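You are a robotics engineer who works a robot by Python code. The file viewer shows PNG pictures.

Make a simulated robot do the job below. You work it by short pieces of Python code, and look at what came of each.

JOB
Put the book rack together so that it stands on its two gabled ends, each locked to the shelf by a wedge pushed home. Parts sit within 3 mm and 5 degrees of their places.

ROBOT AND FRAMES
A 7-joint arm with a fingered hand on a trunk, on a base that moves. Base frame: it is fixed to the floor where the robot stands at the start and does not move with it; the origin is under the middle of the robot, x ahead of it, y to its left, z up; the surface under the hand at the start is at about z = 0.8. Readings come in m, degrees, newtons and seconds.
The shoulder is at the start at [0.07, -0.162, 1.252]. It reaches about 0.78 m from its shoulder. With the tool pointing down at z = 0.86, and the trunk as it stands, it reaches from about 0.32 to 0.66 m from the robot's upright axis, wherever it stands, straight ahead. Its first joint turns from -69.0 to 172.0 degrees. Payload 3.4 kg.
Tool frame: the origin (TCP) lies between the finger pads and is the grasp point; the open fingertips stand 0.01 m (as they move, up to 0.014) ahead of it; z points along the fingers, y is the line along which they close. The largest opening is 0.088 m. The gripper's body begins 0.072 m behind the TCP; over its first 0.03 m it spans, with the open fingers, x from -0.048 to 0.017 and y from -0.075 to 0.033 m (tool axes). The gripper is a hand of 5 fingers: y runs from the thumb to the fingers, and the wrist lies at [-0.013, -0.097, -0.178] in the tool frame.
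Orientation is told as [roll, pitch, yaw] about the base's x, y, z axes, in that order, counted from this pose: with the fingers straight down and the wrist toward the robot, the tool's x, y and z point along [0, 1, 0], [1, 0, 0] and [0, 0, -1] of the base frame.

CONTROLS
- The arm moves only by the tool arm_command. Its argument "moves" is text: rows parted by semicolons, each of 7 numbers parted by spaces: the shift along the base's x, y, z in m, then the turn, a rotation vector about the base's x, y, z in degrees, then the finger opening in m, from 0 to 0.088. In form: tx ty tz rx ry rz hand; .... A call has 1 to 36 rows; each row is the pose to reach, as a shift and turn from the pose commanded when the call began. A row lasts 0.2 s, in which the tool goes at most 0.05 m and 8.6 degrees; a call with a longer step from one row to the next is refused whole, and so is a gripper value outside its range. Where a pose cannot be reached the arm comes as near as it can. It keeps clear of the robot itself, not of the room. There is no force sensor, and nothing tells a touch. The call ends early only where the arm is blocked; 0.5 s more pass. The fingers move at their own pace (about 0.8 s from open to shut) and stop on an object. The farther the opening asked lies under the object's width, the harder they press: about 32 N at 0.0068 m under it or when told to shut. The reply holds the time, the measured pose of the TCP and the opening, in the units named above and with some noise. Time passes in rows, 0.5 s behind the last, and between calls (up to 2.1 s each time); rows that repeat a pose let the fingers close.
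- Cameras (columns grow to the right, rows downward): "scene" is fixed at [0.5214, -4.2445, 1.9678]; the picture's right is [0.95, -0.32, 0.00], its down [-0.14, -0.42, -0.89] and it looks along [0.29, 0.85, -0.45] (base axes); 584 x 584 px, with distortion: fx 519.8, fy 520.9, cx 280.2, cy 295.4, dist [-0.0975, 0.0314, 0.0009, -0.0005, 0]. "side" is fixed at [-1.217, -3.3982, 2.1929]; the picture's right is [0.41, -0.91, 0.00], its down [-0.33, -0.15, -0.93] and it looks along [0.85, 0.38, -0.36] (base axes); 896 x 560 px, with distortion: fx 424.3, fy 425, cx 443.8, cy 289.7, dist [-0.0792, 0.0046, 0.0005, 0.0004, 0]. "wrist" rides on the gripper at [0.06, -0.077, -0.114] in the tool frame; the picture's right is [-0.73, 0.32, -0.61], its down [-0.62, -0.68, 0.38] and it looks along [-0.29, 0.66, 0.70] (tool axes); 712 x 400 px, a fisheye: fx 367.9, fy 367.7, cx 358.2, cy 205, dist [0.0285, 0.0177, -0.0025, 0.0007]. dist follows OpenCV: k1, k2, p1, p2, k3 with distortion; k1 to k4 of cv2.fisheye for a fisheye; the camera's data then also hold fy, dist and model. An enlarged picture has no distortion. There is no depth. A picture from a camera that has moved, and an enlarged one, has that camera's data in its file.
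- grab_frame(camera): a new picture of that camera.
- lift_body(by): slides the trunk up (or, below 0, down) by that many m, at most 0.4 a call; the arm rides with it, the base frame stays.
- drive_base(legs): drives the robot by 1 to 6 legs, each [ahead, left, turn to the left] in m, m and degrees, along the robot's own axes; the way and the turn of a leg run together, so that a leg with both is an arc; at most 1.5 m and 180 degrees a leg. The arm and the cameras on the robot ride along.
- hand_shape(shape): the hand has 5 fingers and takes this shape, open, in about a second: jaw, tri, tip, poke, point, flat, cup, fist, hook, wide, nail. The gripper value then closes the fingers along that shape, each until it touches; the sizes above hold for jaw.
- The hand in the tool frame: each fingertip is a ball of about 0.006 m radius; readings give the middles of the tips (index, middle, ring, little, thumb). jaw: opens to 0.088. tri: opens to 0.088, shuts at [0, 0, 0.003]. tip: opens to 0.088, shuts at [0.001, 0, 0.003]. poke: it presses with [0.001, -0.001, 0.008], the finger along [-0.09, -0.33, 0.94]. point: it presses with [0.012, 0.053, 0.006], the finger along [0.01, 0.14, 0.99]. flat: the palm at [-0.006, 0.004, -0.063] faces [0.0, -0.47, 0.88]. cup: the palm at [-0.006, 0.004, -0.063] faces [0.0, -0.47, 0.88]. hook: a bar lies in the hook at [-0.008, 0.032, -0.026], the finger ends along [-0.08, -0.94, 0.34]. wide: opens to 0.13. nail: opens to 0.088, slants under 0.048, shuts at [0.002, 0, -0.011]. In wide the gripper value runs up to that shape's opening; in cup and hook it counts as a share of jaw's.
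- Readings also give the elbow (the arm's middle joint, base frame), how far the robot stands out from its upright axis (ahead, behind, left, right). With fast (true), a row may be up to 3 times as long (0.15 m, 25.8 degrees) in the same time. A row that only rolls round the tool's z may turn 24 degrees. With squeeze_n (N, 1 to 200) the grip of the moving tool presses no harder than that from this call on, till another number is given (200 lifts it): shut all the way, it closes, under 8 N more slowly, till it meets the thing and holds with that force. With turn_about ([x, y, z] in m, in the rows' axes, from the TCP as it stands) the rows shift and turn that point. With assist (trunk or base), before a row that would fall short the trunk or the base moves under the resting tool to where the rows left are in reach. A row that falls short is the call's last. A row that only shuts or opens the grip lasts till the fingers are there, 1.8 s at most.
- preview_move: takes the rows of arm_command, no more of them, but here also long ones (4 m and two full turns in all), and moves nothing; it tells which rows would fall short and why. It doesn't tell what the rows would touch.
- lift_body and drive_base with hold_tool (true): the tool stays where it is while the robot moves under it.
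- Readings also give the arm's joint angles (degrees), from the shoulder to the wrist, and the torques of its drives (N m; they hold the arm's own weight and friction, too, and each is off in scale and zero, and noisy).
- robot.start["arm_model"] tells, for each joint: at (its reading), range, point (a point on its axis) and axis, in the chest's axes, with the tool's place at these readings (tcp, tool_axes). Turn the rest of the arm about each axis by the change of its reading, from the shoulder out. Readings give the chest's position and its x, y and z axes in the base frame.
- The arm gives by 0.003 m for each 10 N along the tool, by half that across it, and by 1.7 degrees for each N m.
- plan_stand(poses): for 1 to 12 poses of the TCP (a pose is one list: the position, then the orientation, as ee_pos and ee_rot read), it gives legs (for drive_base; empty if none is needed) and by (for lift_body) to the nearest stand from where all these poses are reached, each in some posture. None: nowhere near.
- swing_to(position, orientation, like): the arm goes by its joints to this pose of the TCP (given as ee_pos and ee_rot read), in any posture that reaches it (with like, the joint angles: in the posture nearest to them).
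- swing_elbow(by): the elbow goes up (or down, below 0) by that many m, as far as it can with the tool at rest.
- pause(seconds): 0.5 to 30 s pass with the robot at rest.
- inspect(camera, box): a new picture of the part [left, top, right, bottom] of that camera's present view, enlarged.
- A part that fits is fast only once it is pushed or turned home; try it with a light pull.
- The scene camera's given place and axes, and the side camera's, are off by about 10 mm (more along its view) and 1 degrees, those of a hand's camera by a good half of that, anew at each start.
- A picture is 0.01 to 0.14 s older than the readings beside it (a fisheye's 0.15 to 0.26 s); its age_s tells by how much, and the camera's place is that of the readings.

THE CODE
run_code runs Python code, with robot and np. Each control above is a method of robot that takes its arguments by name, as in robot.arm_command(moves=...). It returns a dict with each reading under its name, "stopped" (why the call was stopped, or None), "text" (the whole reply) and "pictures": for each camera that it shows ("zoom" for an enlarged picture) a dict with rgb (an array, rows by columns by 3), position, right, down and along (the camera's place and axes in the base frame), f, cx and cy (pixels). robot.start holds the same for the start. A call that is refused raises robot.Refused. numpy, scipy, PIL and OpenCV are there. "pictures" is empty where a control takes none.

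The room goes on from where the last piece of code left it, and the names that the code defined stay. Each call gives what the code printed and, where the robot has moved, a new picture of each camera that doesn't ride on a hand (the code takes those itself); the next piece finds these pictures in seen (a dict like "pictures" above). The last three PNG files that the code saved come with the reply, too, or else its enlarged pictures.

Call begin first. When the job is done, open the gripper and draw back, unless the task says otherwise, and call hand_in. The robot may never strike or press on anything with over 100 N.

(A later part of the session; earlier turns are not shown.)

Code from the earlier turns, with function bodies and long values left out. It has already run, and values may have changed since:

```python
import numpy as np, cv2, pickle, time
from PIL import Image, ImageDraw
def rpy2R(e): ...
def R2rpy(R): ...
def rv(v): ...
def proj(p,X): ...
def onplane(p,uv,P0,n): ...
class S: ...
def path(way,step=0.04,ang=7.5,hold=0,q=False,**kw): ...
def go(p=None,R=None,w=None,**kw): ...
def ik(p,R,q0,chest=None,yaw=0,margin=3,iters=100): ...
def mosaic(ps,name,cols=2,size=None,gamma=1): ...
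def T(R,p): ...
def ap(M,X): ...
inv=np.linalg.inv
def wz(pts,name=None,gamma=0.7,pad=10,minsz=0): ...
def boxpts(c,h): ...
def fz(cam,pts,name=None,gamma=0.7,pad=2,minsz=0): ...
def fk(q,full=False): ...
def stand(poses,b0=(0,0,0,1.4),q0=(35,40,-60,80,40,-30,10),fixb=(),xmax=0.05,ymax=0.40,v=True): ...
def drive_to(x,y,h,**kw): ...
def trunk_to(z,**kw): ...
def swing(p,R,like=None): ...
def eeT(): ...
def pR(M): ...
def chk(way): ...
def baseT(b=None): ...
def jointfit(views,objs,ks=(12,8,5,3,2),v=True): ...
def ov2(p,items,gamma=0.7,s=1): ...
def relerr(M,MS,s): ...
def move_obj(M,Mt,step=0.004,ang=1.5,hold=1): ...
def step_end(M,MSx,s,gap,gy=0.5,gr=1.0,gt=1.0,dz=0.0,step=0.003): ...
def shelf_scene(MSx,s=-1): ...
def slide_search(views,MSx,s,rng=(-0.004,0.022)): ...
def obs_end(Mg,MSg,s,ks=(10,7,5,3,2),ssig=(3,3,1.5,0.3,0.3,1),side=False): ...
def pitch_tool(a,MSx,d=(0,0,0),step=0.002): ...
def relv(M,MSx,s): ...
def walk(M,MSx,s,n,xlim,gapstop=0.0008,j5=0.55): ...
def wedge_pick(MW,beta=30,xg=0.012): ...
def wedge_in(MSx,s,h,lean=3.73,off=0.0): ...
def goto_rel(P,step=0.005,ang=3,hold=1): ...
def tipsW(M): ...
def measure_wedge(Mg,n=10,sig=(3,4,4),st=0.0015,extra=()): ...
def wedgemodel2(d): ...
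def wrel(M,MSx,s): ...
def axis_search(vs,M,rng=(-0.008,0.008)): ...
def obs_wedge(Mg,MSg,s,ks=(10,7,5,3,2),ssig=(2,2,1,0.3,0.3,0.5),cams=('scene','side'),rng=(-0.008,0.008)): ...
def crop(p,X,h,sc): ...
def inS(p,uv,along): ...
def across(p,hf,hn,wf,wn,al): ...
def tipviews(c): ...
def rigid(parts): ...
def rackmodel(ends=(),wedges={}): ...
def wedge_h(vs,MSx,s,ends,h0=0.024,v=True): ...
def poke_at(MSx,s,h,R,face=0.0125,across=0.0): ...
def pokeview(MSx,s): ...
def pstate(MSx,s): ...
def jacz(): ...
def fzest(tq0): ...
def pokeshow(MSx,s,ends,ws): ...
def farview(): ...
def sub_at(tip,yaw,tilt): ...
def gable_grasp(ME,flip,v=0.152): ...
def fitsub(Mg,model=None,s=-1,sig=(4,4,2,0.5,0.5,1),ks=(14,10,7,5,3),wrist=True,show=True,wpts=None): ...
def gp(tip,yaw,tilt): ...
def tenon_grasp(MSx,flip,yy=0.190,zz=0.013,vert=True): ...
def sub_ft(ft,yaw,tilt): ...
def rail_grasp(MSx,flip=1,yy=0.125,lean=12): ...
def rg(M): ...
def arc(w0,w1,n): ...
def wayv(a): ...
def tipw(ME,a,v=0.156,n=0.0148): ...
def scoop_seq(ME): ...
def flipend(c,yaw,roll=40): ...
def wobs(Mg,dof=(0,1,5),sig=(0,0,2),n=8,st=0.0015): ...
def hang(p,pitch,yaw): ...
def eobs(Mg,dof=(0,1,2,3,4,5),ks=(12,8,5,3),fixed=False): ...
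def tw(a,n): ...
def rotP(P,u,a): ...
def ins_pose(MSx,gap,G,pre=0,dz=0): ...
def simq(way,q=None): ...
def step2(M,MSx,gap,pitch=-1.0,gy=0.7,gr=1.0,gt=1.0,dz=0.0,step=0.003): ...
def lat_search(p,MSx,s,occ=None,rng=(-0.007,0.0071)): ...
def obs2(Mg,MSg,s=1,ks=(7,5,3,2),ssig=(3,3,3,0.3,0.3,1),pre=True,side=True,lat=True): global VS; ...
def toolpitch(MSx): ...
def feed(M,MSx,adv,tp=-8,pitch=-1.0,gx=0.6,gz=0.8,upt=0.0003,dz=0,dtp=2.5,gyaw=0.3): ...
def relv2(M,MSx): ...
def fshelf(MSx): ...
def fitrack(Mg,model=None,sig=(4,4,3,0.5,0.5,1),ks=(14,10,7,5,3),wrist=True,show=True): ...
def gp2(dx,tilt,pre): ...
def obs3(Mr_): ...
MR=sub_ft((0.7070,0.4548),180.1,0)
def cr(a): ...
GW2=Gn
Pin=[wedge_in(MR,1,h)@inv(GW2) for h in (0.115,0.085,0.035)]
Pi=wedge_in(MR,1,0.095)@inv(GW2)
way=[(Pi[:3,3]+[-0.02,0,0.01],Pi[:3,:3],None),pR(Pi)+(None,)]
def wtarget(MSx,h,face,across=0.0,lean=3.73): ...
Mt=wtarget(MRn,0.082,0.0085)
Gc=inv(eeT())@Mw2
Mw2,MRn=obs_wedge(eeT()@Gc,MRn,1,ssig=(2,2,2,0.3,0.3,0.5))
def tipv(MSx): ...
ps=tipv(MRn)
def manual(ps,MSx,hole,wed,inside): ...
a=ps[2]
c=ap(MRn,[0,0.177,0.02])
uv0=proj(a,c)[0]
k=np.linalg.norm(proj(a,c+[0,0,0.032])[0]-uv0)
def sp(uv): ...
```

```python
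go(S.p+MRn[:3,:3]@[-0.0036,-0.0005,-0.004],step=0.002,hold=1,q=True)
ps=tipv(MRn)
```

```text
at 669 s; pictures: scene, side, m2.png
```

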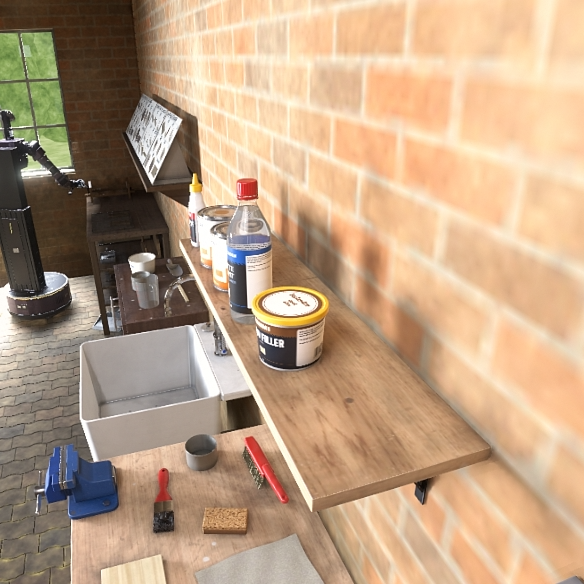

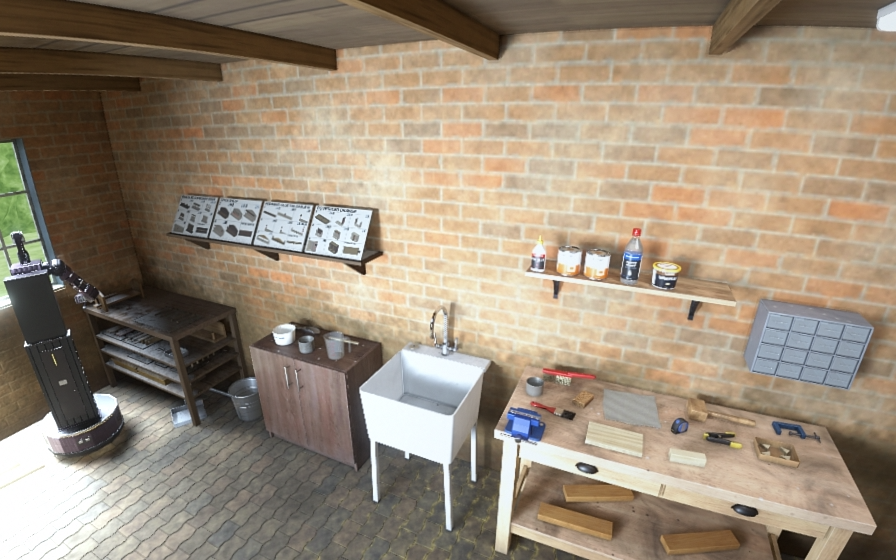

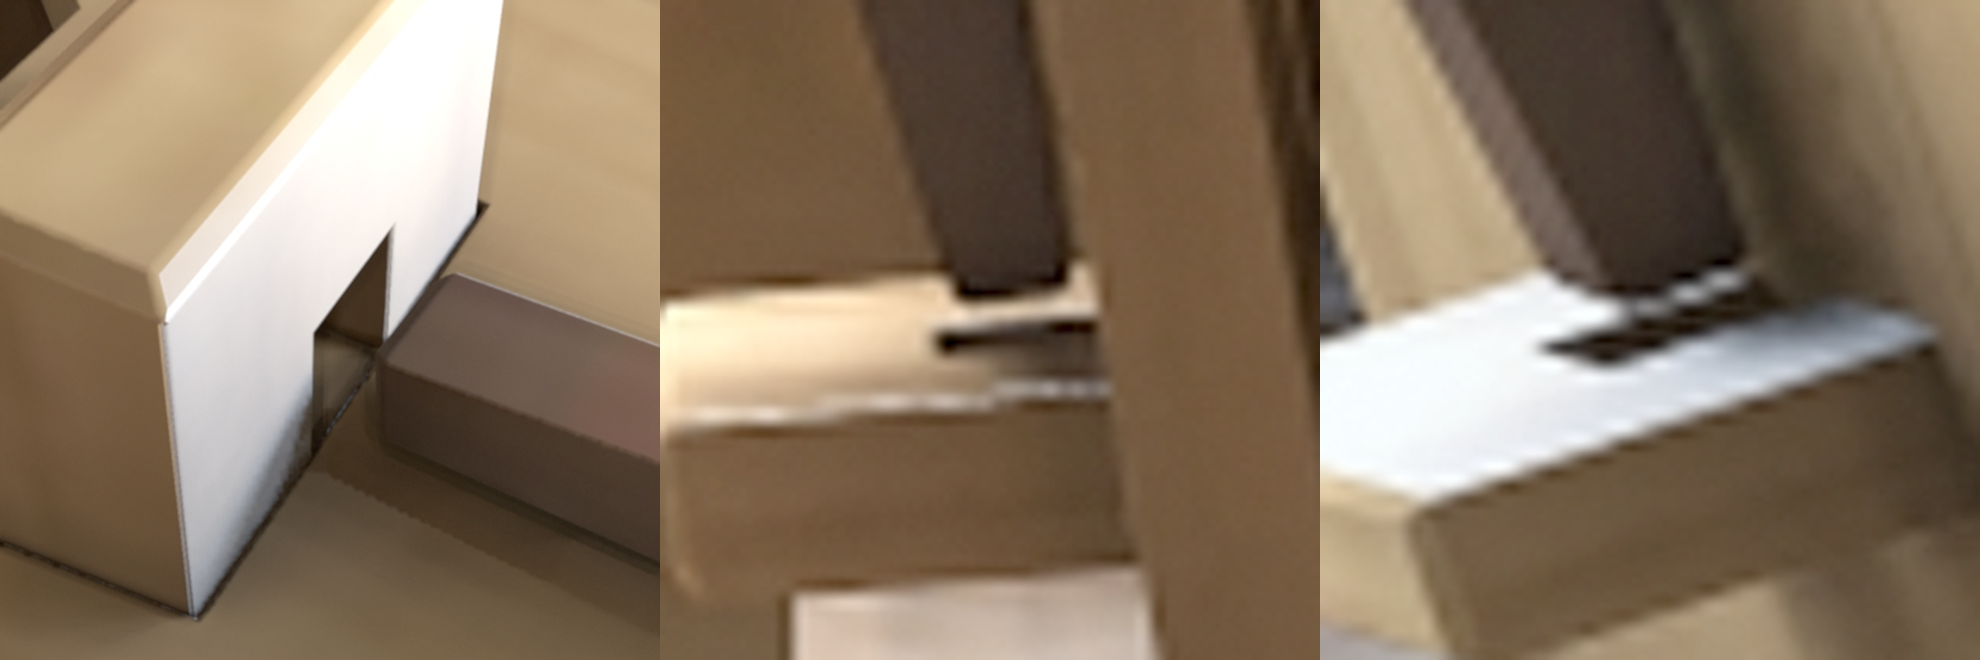

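```python
manual(ps,MRn,[(315,333),(393,225)],[(388,360),(457,275)],0.002)
a=ps[2]
for name,uv,y in [('hole near outer',(1607,366),0.1857),('hole far outer',(1540,348),0.1857),('wedge near outer',(1603,280),0.1837),('wedge far outer',(1545,262),0.1837)]:
    print(name,np.round(ap(inv(MRn),onplane(a,sp(uv),ap(MRn,[0,y,0]),MRn[:3,1]))*1e3,1))
```

```text
hole corners [[-6.2, 182.6, 17.5], [6.8, 182.8, 17.5]]
hole corners [[-8.1, 185.7, 18.5], [4.7, 185.7, 18.4]]
wedge corners [[-6.6, 183.7, 24.0], [3.9, 183.7, 24.8]]
offset across 0.3, above 6.0
hole near outer [-10.9 185.7  21.7]
hole far outer [ -0.1 185.7  21.6]
wedge near outer [-10.6 183.7  29.7]
wedge far outer [ -1.5 183.7  29.9]
at 669 s; pictures: none, as the robot has not moved
```

```python
t0=np.array(S.last['joint torques'])
go(S.p+MRn[:3,:3]@[0,0,-0.012],step=0.002,hold=1,q=True); print(np.array(S.last['joint torques'])-t0,S.last['width'],S.last['fingertips'][0],S.last['fingertips'][4])
ps=tipv(MRn)
Mw2,MRn=obs_wedge(eeT()@Gc,MRn,1,ssig=(2,2,2,0.3,0.3,0.5))
```

```text
[ 0.9  -1.18 -0.47 -0.51 -0.11  0.08  0.03] 0.0025 [0.0007, 0.0088, 0.0039] [0.0004, -0.0103, 0.0032]
axis shift 1.0 (score 94)
joint {(0, 0): (91, 0.45), (0, 1): (266, 0.62), (1, 0): (124, 0.55), (1, 1): (960, 0.8), (2, 0): (99, 0.46), (2, 1): (1008, 0.42)} cam shift mm [-0.1 -0.6 -0.2 -0.3]
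wedge tip: across 1.1, from face 7.6, above tenon -8.8 | head: across -1.9, from face 13.1, above 66.9 | rot [-0.4 -2.5 -3.8]
tips in wedge frame [[14.9, 1.7, 9.8], [15.1, 0.3, -9.2]]
shelf [0.5527 0.4538 0.8435] [ 0.1   0.3  90.49]
at 670 s; pictures: scene, side, m2.png, m.png
```

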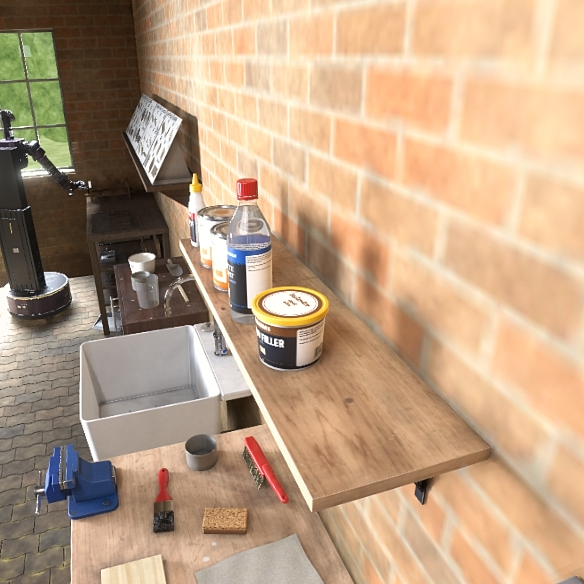

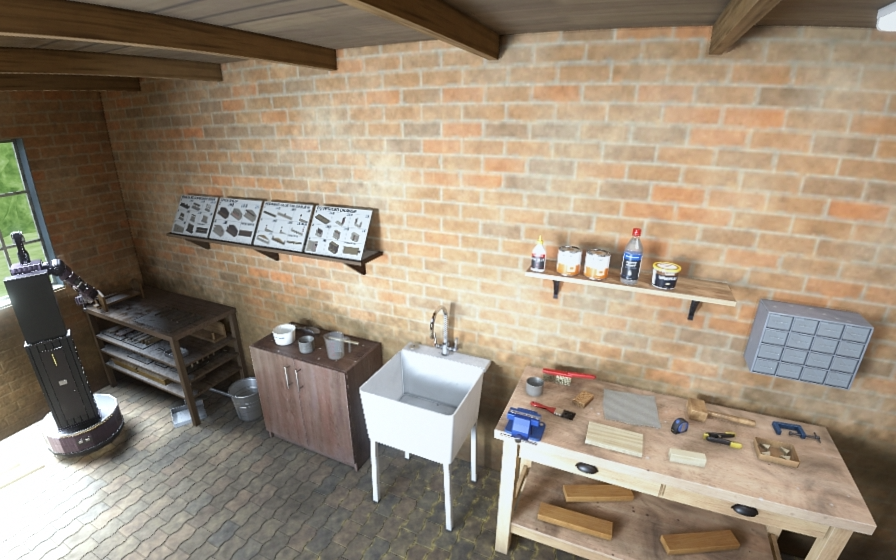

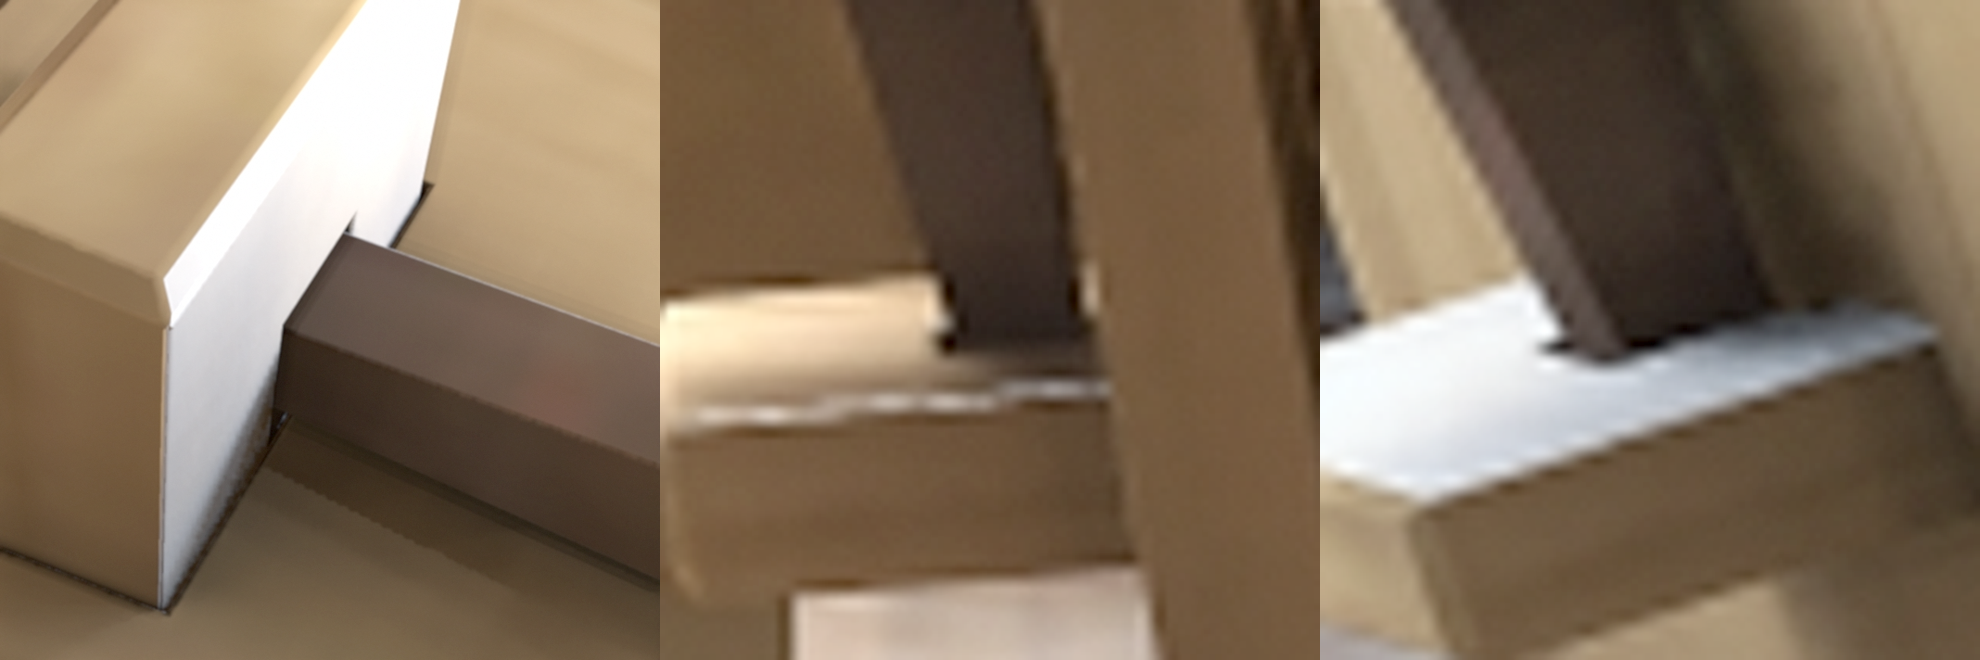

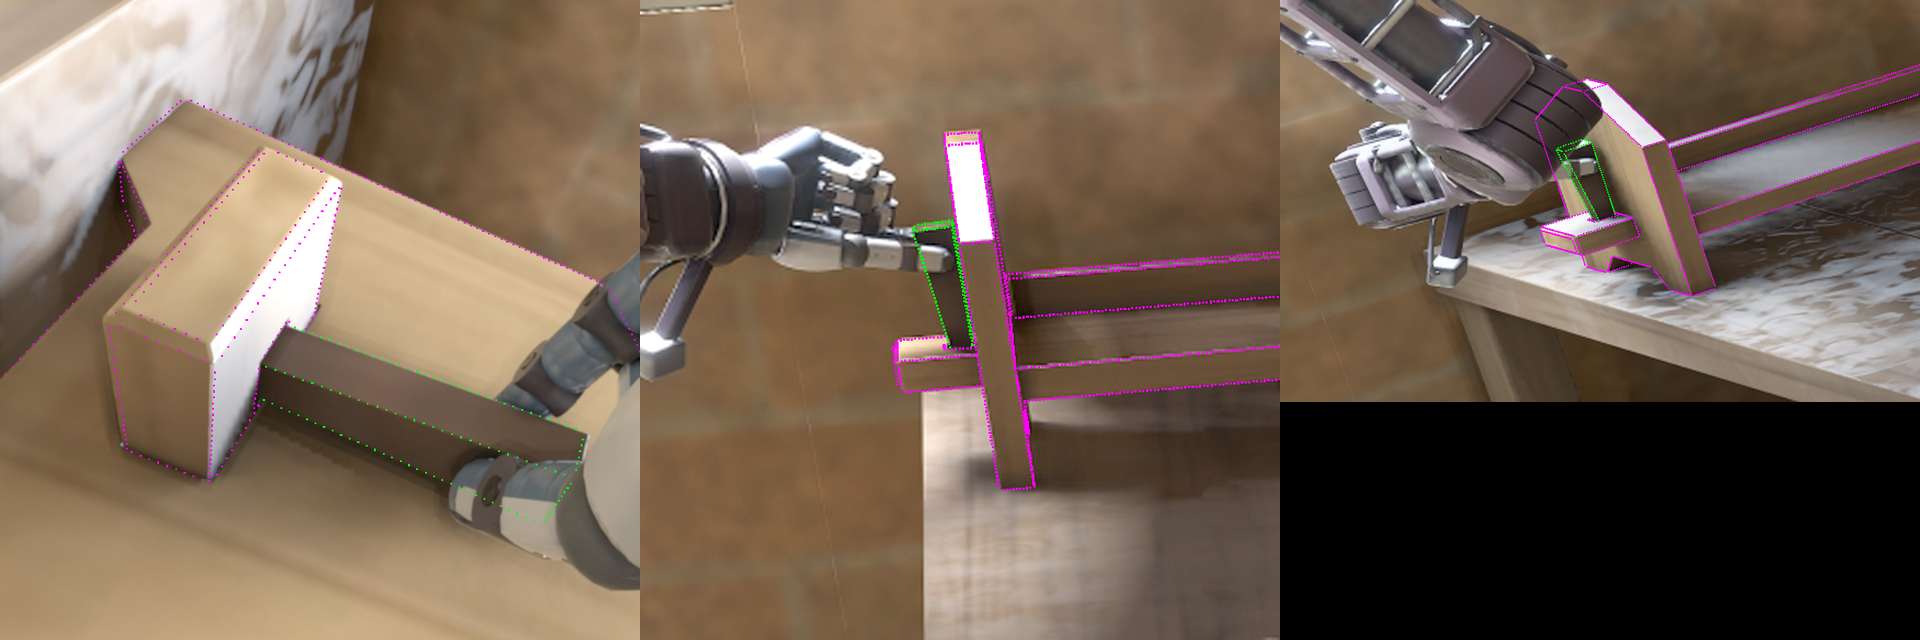

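```python
Gc=inv(eeT())@Mw2
for i in range(2):
    go(S.p+MRn[:3,:3]@[0.0006,-0.0011,-0.014],step=0.0025,hold=1,q=True); print(np.round(np.array(S.last['joint torques'])-t0,2),S.last['width'],S.last['fingertips'][0],S.last['fingertips'][4])
    Mw2,MRn=obs_wedge(eeT()@Gc,MRn,1,ssig=(2,2,2,0.3,0.3,0.5))
    xg=ap(inv(Mw2)@eeT(),S.last['fingertips'])[[0,4],0].mean()
    if xg>0.019 or S.bad: break
```

```text
[ 0.54 -1.2  -0.77 -0.62 -0.04 -0.03  0.04] 0.0025 [0.002, 0.0096, 0.0045] [0.0004, -0.0103, 0.0032]
axis shift 1.0 (score 93)
joint {(0, 0): (53, 0.34), (0, 1): (218, 0.37), (1, 0): (100, 0.57), (1, 1): (947, 0.7), (2, 0): (96, 0.3), (2, 1): (1027, 0.35)} cam shift mm [ 0.  -0.2 -0.  -0. ]
wedge tip: across 1.8, from face 6.5, above tenon -22.1 | head: across -1.9, from face 13.0, above 53.4 | rot [-1.1 -2.9 -1.1]
tips in wedge frame [[16.2, -1.6, 12.4], [14.9, -2.3, -7.5]]
shelf [0.5522 0.4525 0.844 ] [ 0.04  0.19 90.1 ]
[-0.33 -2.18 -1.34 -0.76  0.18  0.12  0.11] 0.0025 [0.0012, 0.0087, 0.0057] [-0.0001, -0.0109, 0.0027]
axis shift 0.0 (score 129)
joint {(0, 0): (73, 0.46), (0, 1): (267, 0.72), (1, 0): (90, 0.5), (1, 1): (962, 0.6), (2, 0): (94, 0.48), (2, 1): (1033, 0.43)} cam shift mm [ 0.1 -0.   0.2  0.1]
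wedge tip: across 1.5, from face 4.2, above tenon -36.8 | head: across -1.3, from face 12.0, above 38.7 | rot [-2.1 -2.4 -2.8]
tips in wedge frame [[15.0, 2.3, 8.4], [13.5, 2.9, -11.5]]
shelf [0.556  0.4571 0.8414] [ 0.24  0.37 90.78]
at 673 s; pictures: scene, side, m.png
```

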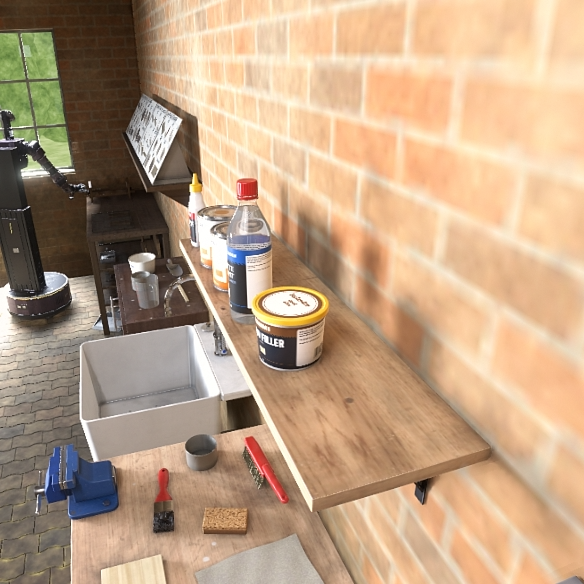

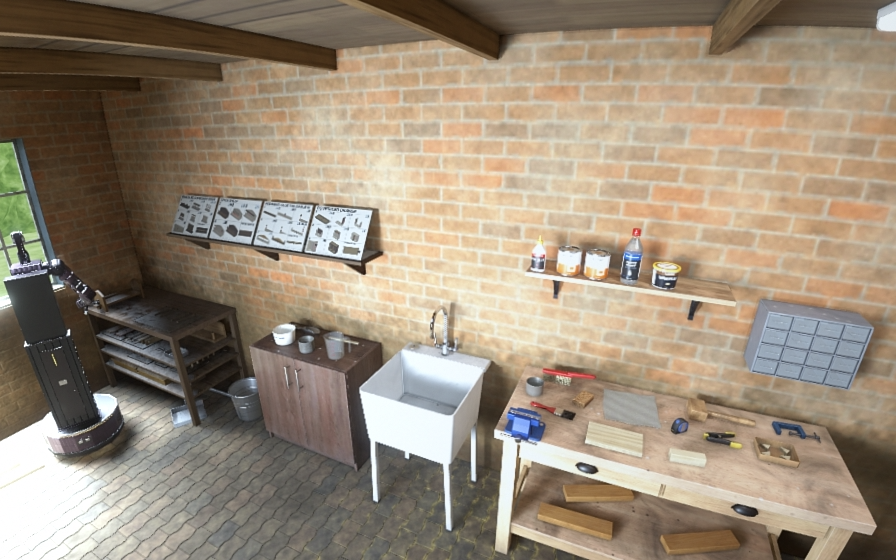

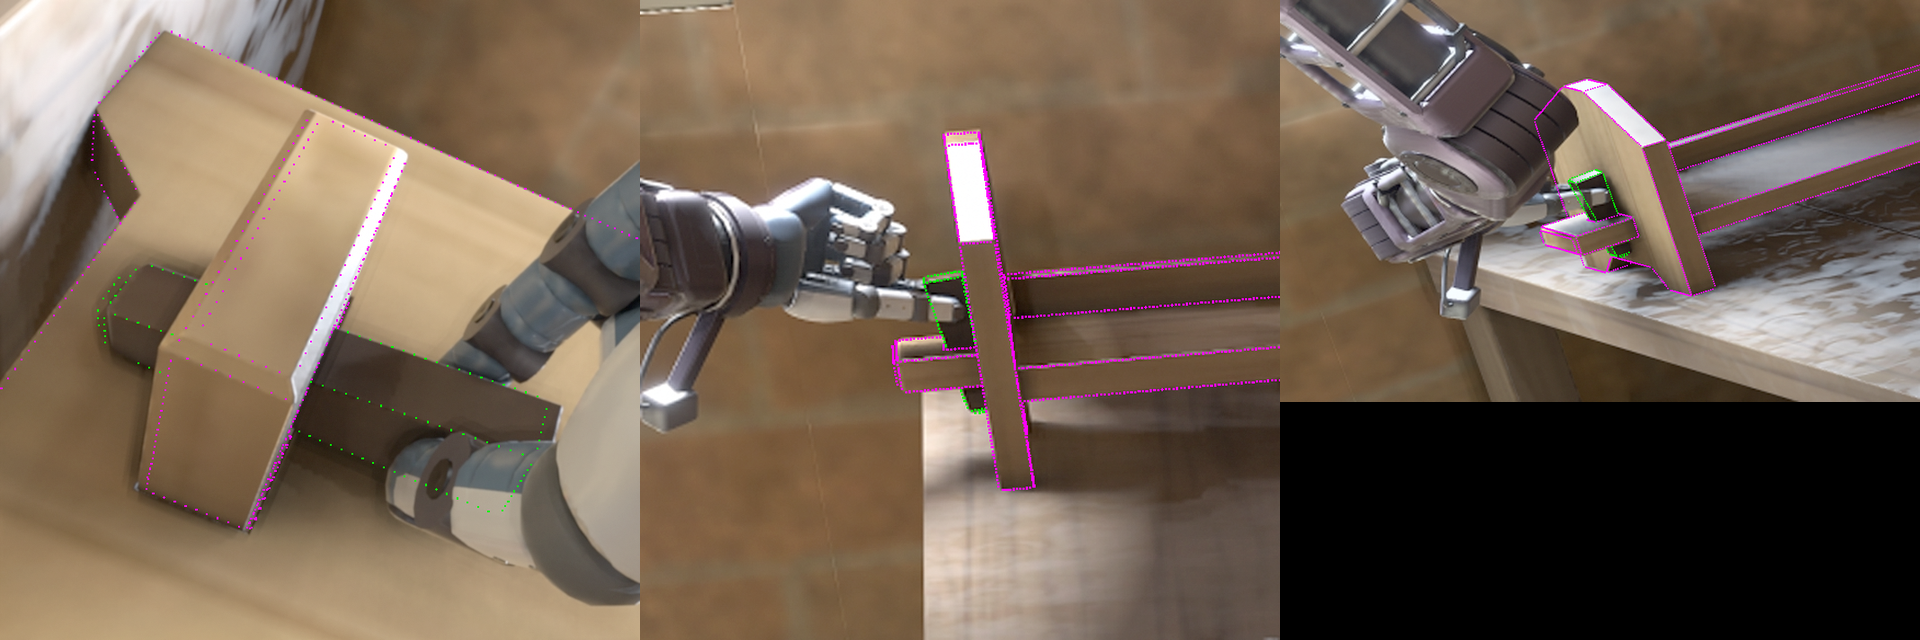

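```python
for w in (0.010,0.016,0.03): go(w=w,hold=1,q=True)
go(S.p+[-0.03,0,0.012],step=0.006,hold=1,q=True)
def wmeas(MSx,s=1,ends=(-1,1),h0=0.028,show=True):
    c=ap(MSx,[0,s*0.18,0.02]); z=wz(boxpts(c,(0.03,0.04,0.055)),pad=4); vs=[z]+[fz(cam,boxpts(c,(0.05,0.04,0.06))) for cam in ('scene','side')]
    (Mn,),vs=jointfit(vs,[(MSx,rackmodel(ends),(0,s*0.18,0.009),(3,3,3,0.3,0.3,0.5))],ks=(14,10,7,5,3),v=False)
    hs=[wedge_h([v],Mn,s,ends,h0=h0) for v in vs]
    if show: mosaic([ov2(v,[(Mn,rackmodel(ends,{s:np.median(hs)}))]) for v in vs],'m',cols=3,size=660)
    return Mn,hs
MRn,hs=wmeas(sub_ft((0.7045,0.4535),180.1,0),h0=0.032)
```

```text
wedge head above tenon 29.7 mm (score 40)
wedge head above tenon 29.8 mm (score 56)
wedge head above tenon 30.0 mm (score 77)
at 679 s; pictures: scene, side, m.png
```

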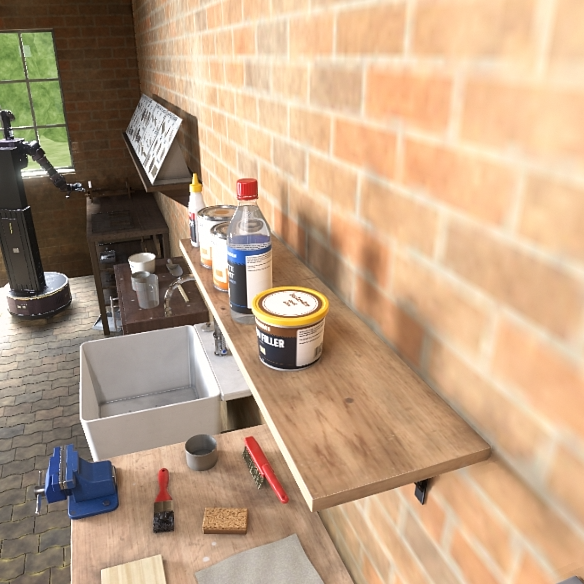

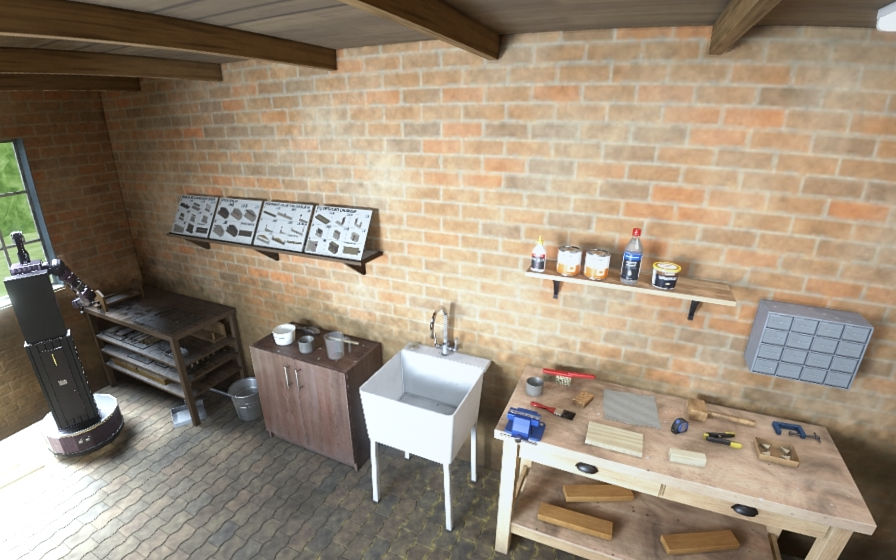

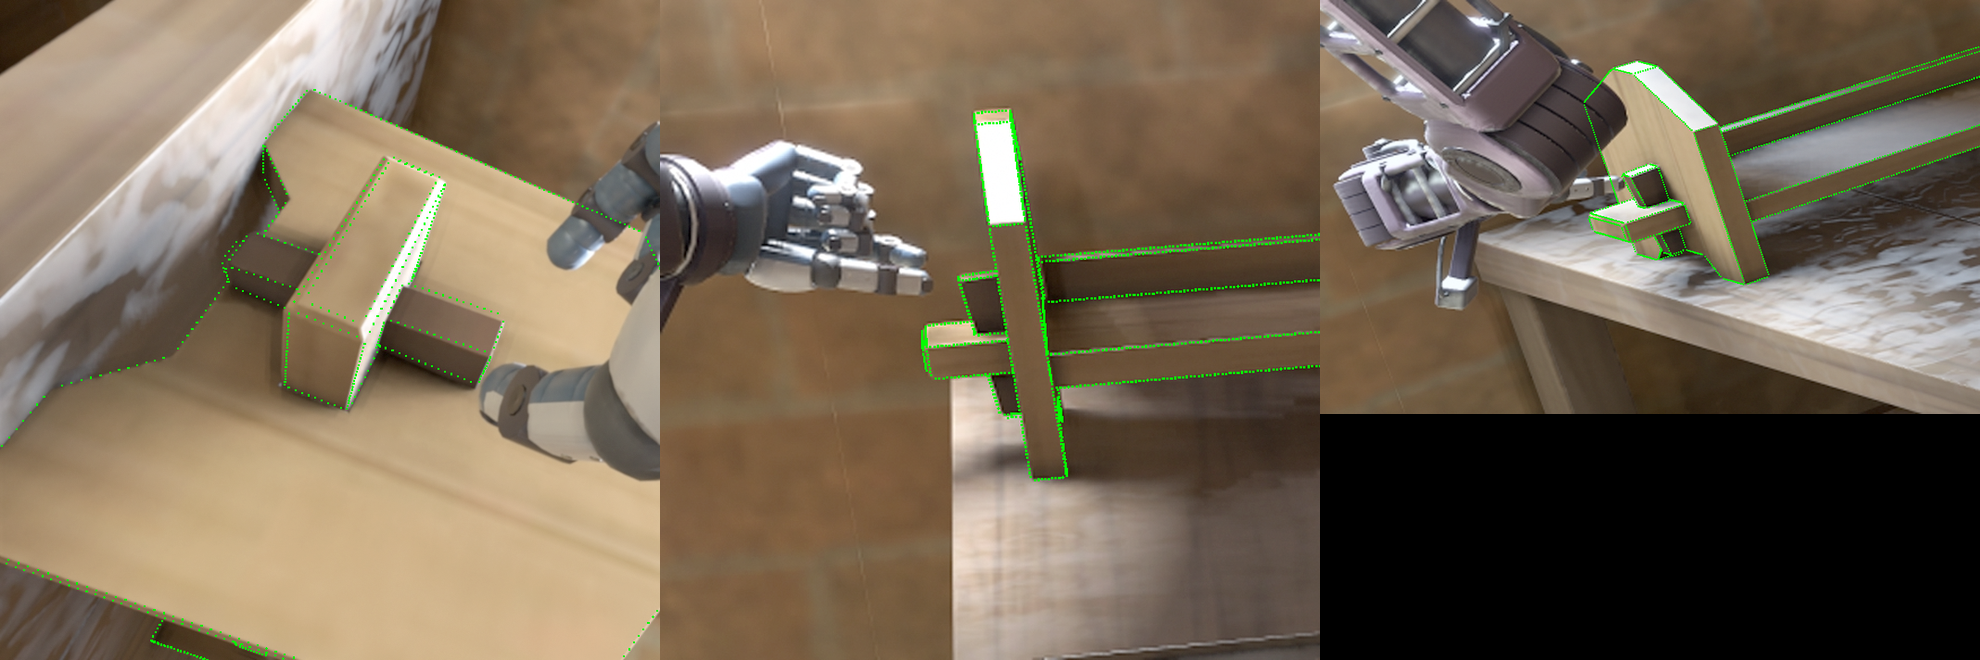

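```python
Rp=rpy2R([0,-37,-8])
poses=[pR(poke_at(MRn,1,0.07,Rp,face=0.05)),pR(poke_at(MRn,1,0.03,Rp)),pR(poke_at(MRn,1,0.0,Rp,face=0.004))]
for b0 in [(-0.15,0.08,65,1.343),(-0.15,0.30,45,1.343),(-0.15,0.38,30,1.343),(-0.15,0.38,45,1.40)]:
    b,Q=stand(poses,b0,(15,26,-24,65,-55,-52,100),fixb=(0,1,2,3))
    pp,RR,pts,_=fk(Q[-1],True); print('   elbow',np.round(ap(baseT(b),pts[3]),2),'wrist',np.round(ap(baseT(b),pts[5]),2))
```

```text
base [-0.15   0.08  65.     1.343] cost 10.25 margin [ 90.  23. 118.  19.  95.  -2.  52.]
[[ 24.   0. -12.  62. -69. -83.  92.]
 [ 32.   4. -18.  42. -63. -78. 106.]
 [ 39.   4. -29.  21. -57. -73. 120.]]
   elbow [0.12 0.27 1.12] wrist [0.19 0.46 0.96]
base [-0.15   0.3   45.     1.343] cost 4.28 margin [ 63.  29. 126.  45.  96.   6.  74.]
[[ -3.   6. -19.  99. -68. -75.  81.]
 [  2.   8. -19.  85. -66. -70.  90.]
 [  5.   9. -21.  75. -67. -68.  98.]]
   elbow [0.08 0.25 1.04] wrist [0.19 0.46 0.95]
base [-0.15   0.38  30.     1.343] cost 2.51 margin [ 61.  32. 117.  41.  97.  13.  76.]
[[ -5.   9. -27. 103. -65. -68.  79.]
 [  1.  11. -27.  88. -65. -64.  88.]
 [  4.  11. -30.  79. -67. -62.  96.]]
   elbow [0.05 0.26 1.04] wrist [0.19 0.47 0.95]
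base [-0.15  0.38 45.    1.4 ] cost 2.19 margin [ 53.  34. 132.  48.  90.  16.  60.]
[[-13.  11. -13.  96. -70. -65.  94.]
 [ -6.  12. -13.  80. -71. -61. 103.]
 [ -2.  12. -15.  68. -74. -59. 112.]]
   elbow [0.06 0.29 1.1 ] wrist [0.19 0.47 0.95]
at 679 s; pictures: none, as the robot has not moved
```

```python
import inspect as _i
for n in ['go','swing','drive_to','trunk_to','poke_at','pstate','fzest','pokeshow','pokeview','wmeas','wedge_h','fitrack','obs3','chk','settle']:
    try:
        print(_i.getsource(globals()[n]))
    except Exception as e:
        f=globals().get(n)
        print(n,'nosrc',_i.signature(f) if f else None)
print(S.p,R2rpy(S.R),S.w)
print({k:v for k,v in S.last.items() if k not in('pictures','text')})
```

```text
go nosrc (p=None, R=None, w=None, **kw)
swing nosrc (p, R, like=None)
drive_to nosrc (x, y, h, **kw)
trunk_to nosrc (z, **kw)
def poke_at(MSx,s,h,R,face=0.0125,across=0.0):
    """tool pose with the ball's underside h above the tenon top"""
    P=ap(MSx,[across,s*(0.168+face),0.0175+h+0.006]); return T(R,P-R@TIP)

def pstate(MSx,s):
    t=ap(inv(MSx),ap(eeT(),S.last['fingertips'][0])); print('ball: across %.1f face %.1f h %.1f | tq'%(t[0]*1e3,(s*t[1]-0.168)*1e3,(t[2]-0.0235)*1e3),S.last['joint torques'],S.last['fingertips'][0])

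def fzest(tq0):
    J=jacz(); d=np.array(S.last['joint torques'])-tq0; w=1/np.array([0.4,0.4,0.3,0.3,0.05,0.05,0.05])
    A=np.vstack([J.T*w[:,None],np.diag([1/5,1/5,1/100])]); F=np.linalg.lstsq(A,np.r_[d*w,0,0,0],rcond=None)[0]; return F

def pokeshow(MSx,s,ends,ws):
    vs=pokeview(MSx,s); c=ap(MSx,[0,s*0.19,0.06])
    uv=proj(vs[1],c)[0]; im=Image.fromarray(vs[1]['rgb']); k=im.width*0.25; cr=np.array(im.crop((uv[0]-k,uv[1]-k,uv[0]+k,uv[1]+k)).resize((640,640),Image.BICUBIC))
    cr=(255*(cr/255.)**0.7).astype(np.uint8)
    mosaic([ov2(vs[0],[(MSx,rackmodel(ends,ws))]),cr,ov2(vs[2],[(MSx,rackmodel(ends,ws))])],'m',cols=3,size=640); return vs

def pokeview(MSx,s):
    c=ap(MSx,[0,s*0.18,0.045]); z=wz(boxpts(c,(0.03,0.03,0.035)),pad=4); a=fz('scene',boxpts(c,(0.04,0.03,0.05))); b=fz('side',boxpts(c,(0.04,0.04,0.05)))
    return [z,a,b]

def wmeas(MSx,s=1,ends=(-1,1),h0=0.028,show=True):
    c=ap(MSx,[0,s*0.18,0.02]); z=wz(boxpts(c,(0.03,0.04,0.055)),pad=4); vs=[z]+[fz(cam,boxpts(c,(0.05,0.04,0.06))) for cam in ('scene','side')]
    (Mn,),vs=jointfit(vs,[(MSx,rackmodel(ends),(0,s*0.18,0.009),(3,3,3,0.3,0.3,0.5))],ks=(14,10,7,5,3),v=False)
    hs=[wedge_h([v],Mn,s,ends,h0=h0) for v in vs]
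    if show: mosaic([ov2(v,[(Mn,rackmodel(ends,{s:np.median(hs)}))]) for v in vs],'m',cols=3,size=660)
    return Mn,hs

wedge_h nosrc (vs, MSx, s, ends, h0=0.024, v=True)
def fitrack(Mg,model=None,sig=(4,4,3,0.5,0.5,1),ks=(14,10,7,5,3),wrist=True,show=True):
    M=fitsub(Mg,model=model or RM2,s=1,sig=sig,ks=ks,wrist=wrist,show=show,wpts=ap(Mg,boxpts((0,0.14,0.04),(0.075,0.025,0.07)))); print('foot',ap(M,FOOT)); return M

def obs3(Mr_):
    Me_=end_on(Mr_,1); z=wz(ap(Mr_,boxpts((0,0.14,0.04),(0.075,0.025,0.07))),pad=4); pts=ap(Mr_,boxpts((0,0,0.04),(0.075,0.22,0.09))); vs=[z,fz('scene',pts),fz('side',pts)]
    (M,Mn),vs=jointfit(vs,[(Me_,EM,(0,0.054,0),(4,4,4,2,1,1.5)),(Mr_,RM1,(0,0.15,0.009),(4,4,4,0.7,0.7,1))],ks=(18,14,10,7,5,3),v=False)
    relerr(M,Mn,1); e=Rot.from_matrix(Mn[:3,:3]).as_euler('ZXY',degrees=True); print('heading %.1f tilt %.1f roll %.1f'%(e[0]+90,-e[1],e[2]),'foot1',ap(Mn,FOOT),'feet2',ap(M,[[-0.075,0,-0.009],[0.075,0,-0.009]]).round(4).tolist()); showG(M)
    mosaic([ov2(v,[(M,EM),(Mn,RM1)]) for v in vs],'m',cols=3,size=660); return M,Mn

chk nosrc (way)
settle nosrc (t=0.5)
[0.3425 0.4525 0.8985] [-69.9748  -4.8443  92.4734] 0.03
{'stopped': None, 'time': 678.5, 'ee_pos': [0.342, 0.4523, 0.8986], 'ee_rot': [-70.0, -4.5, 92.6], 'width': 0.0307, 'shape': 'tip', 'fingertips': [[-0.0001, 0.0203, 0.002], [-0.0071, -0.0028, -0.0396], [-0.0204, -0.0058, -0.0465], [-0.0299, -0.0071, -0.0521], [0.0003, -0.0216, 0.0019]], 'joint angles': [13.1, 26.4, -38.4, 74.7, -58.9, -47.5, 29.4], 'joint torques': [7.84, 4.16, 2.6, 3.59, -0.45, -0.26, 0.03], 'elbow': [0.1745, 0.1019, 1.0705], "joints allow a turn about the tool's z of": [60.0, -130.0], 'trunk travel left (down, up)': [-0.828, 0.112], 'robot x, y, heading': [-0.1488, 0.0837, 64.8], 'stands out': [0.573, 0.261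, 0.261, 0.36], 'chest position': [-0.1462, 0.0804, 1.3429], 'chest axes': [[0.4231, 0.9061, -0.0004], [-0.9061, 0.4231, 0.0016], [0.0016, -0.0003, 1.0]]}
at 679 s; pictures: none, as the robot has not moved
```

```python
print(MRn.round(4))
go([0.32,0.4525,0.905])
go([0.28,0.45,0.93])
r=go([0.27,0.44,1.02])
print(S.p,S.last['ee_pos'],S.last['joint angles'],S.last['stopped'])
```

```text
[[-0.0045 -1.      0.0033  0.5538]
 [ 1.     -0.0045  0.001   0.454 ]
 [-0.001   0.0033  1.      0.8446]
 [ 0.      0.      0.      1.    ]]
t 679.2 pos [0.3191, 0.4552, 0.9044] rot [-70.1, -4.5, 92.6] w 0.0307 stop None 
  q [12.4, 25.7, -40.1, 78.6, -57.6, -51.2, 26.6] tq [7.52, 2.59, 2.88, 3.57, -0.63, -0.09, 0.02] elb [0.1704, 0.1008, 1.07] base [-0.1488, 0.0837, 64.8] chest [-0.1484, 0.0814, 1.3424]
  err mm [-0.9  2.7 -0.6] deg [-0.3385 -0.1399  0.1164]
t 680.1 pos [0.277, 0.45, 0.9331] rot [-70.0, -4.5, 92.6] w 0.0307 stop None 
  q [9.2, 24.6, -40.3, 89.7, -55.2, -58.1, 18.1] tq [6.14, 2.07, 2.46, 4.0, -0.7, -0.14, -0.02] elb [0.1575, 0.0892, 1.0598] base [-0.1488, 0.0837, 64.8] chest [-0.1482, 0.0815, 1.3424]
  err mm [-3.   0.   3.1] deg [-0.3429 -0.0403  0.1245]
t 681.2 pos [0.2702, 0.4402, 1.0209] rot [-70.0, -4.5, 92.6] w 0.0304 stop None 
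  q [9.0, 29.5, -37.8, 111.2, -43.5, -68.8, 1.4] tq [6.91, 2.97, 3.14, 3.54, -0.78, 0.15, 0.01] elb [0.1782, 0.0783, 1.0726] base [-0.1488, 0.0837, 64.8] chest [-0.1482, 0.0813, 1.3419]
  err mm [0.2 0.2 0.9] deg [-0.3429 -0.0403  0.1245]
[0.27 0.44 1.02] [0.2702, 0.4402, 1.0209] [9.0, 29.5, -37.8, 111.2, -43.5, -68.8, 1.4] None
at 681 s; pictures: scene, side
```

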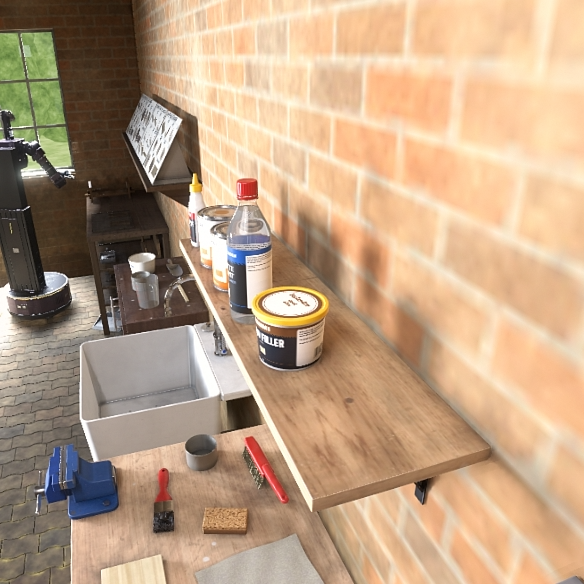

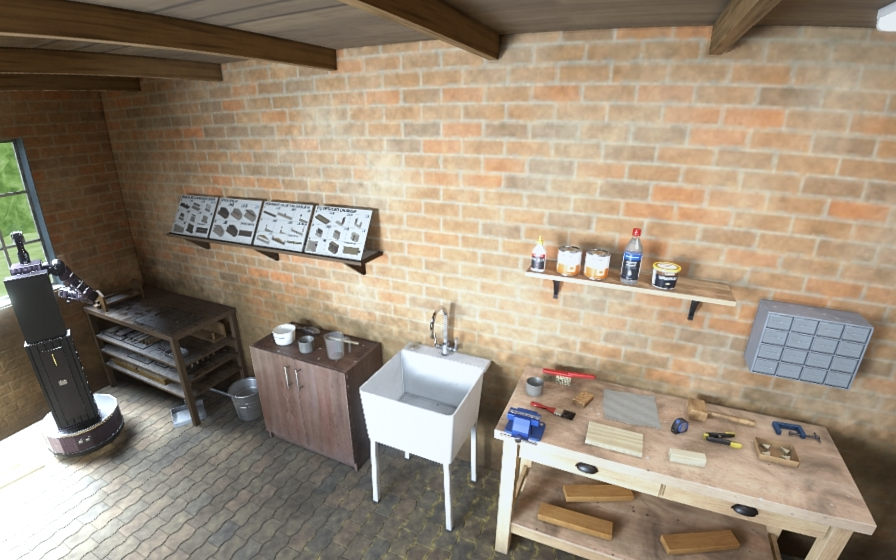

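```python
r=robot.hand_shape(shape='poke'); S.last=r; S.w=0
print(r['fingertips'],r['width'])
trunk_to(1.40)
print(S.p,S.last['ee_pos'],S.last['chest position'])
Rp=rpy2R([0,-37,-8])
for h,f in((0.07,0.05),(0.035,0.0145),(0.012,0.007)):
    P=poke_at(MRn,1,h,Rp,face=f); print(P[:3,3],R2rpy(P[:3,:3]))
import dis
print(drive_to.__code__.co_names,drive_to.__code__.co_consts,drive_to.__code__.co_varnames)
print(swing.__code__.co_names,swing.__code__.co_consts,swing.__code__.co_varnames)
```

```text
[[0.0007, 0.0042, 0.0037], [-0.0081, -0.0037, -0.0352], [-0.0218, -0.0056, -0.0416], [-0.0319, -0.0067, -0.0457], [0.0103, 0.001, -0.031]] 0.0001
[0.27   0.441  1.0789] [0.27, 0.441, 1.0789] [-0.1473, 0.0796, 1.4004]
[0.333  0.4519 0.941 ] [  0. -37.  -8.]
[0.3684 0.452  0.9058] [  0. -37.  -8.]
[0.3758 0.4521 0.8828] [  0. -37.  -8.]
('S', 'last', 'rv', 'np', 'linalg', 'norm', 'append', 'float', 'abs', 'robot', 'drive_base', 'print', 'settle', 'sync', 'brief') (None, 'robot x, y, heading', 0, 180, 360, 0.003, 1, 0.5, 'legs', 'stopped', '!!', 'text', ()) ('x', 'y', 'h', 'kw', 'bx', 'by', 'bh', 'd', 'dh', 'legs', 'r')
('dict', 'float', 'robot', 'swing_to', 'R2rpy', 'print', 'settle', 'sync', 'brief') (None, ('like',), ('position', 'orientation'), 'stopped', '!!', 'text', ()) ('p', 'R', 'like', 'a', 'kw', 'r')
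at 685 s; pictures: scene, side
```

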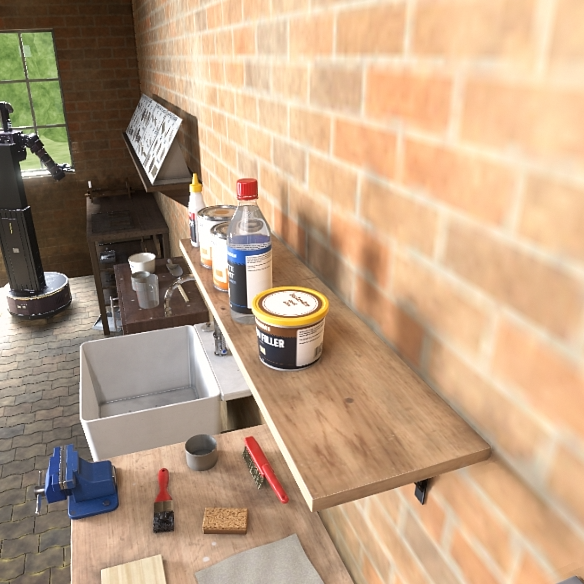

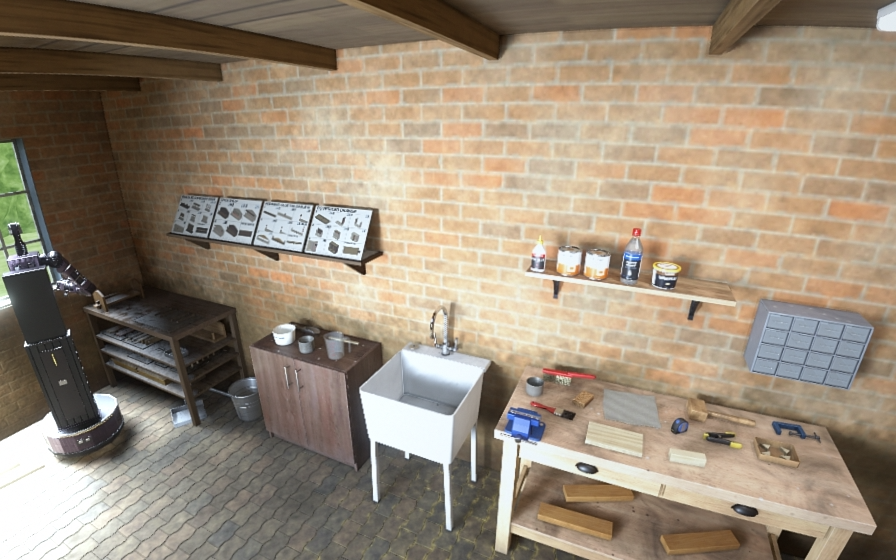

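```python
drive_to(-0.149,0.084,45)
drive_to(-0.15,0.38,45)
print(S.last['stands out'],S.last['elbow'])
```

```text
t 686.8 pos [0.3666, 0.2779, 1.0783] rot [-70.0, -4.5, 72.7] w 0.0001 stop None 
  q [9.2, 29.6, -38.3, 111.0, -43.6, -69.0, 1.8] tq [6.28, 2.96, 2.91, 3.78, -0.62, 0.13, -0.02] elb [0.1604, -0.0332, 1.1321] base [-0.1503, 0.0785, 45.4] chest [-0.1476, 0.0791, 1.4004]
t 689.5 pos [0.3781, 0.5844, 1.0773] rot [-70.0, -4.7, 72.8] w 0.0001 stop None 
  q [9.2, 29.6, -38.2, 111.0, -43.6, -69.0, 1.8] tq [6.05, 3.44, 2.9, 3.98, -0.7, 0.15, 0.02] elb [0.1692, 0.275, 1.1294] base [-0.143, 0.3918, 45.0] chest [-0.1374, 0.3858, 1.4006]
[0.527, 0.261, 0.261, 0.373] [0.1692, 0.275, 1.1294]
at 690 s; pictures: scene, side
```

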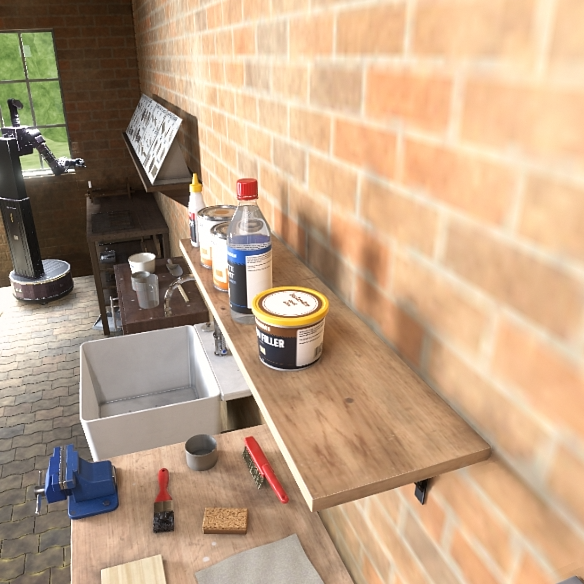

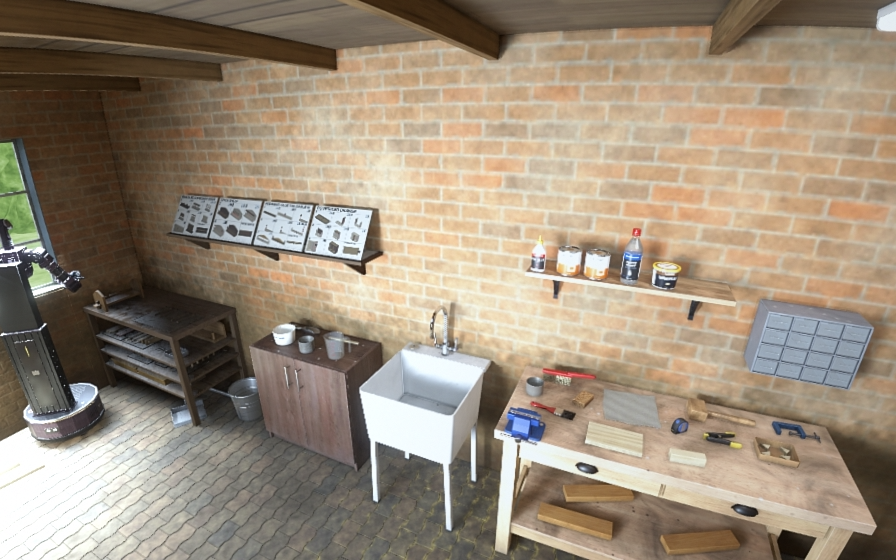

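```python
P0=poke_at(MRn,1,0.07,Rp,face=0.05)
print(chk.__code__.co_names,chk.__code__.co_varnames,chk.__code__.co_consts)
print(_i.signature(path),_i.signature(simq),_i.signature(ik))
try:
    print(chk([([0.32,0.50,1.07],S.R),([0.31,0.46,1.04],Rp),(P0[:3,3],Rp),(poke_at(MRn,1,0.012,Rp,face=0.007)[:3,3],Rp)]))
except Exception as e: print(e)
```

```text
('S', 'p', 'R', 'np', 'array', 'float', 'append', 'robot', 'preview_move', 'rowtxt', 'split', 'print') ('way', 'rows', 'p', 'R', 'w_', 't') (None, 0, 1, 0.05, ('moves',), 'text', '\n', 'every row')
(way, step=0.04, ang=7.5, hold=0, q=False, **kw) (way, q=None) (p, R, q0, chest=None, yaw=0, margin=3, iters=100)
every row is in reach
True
at 690 s; pictures: scene, side
```

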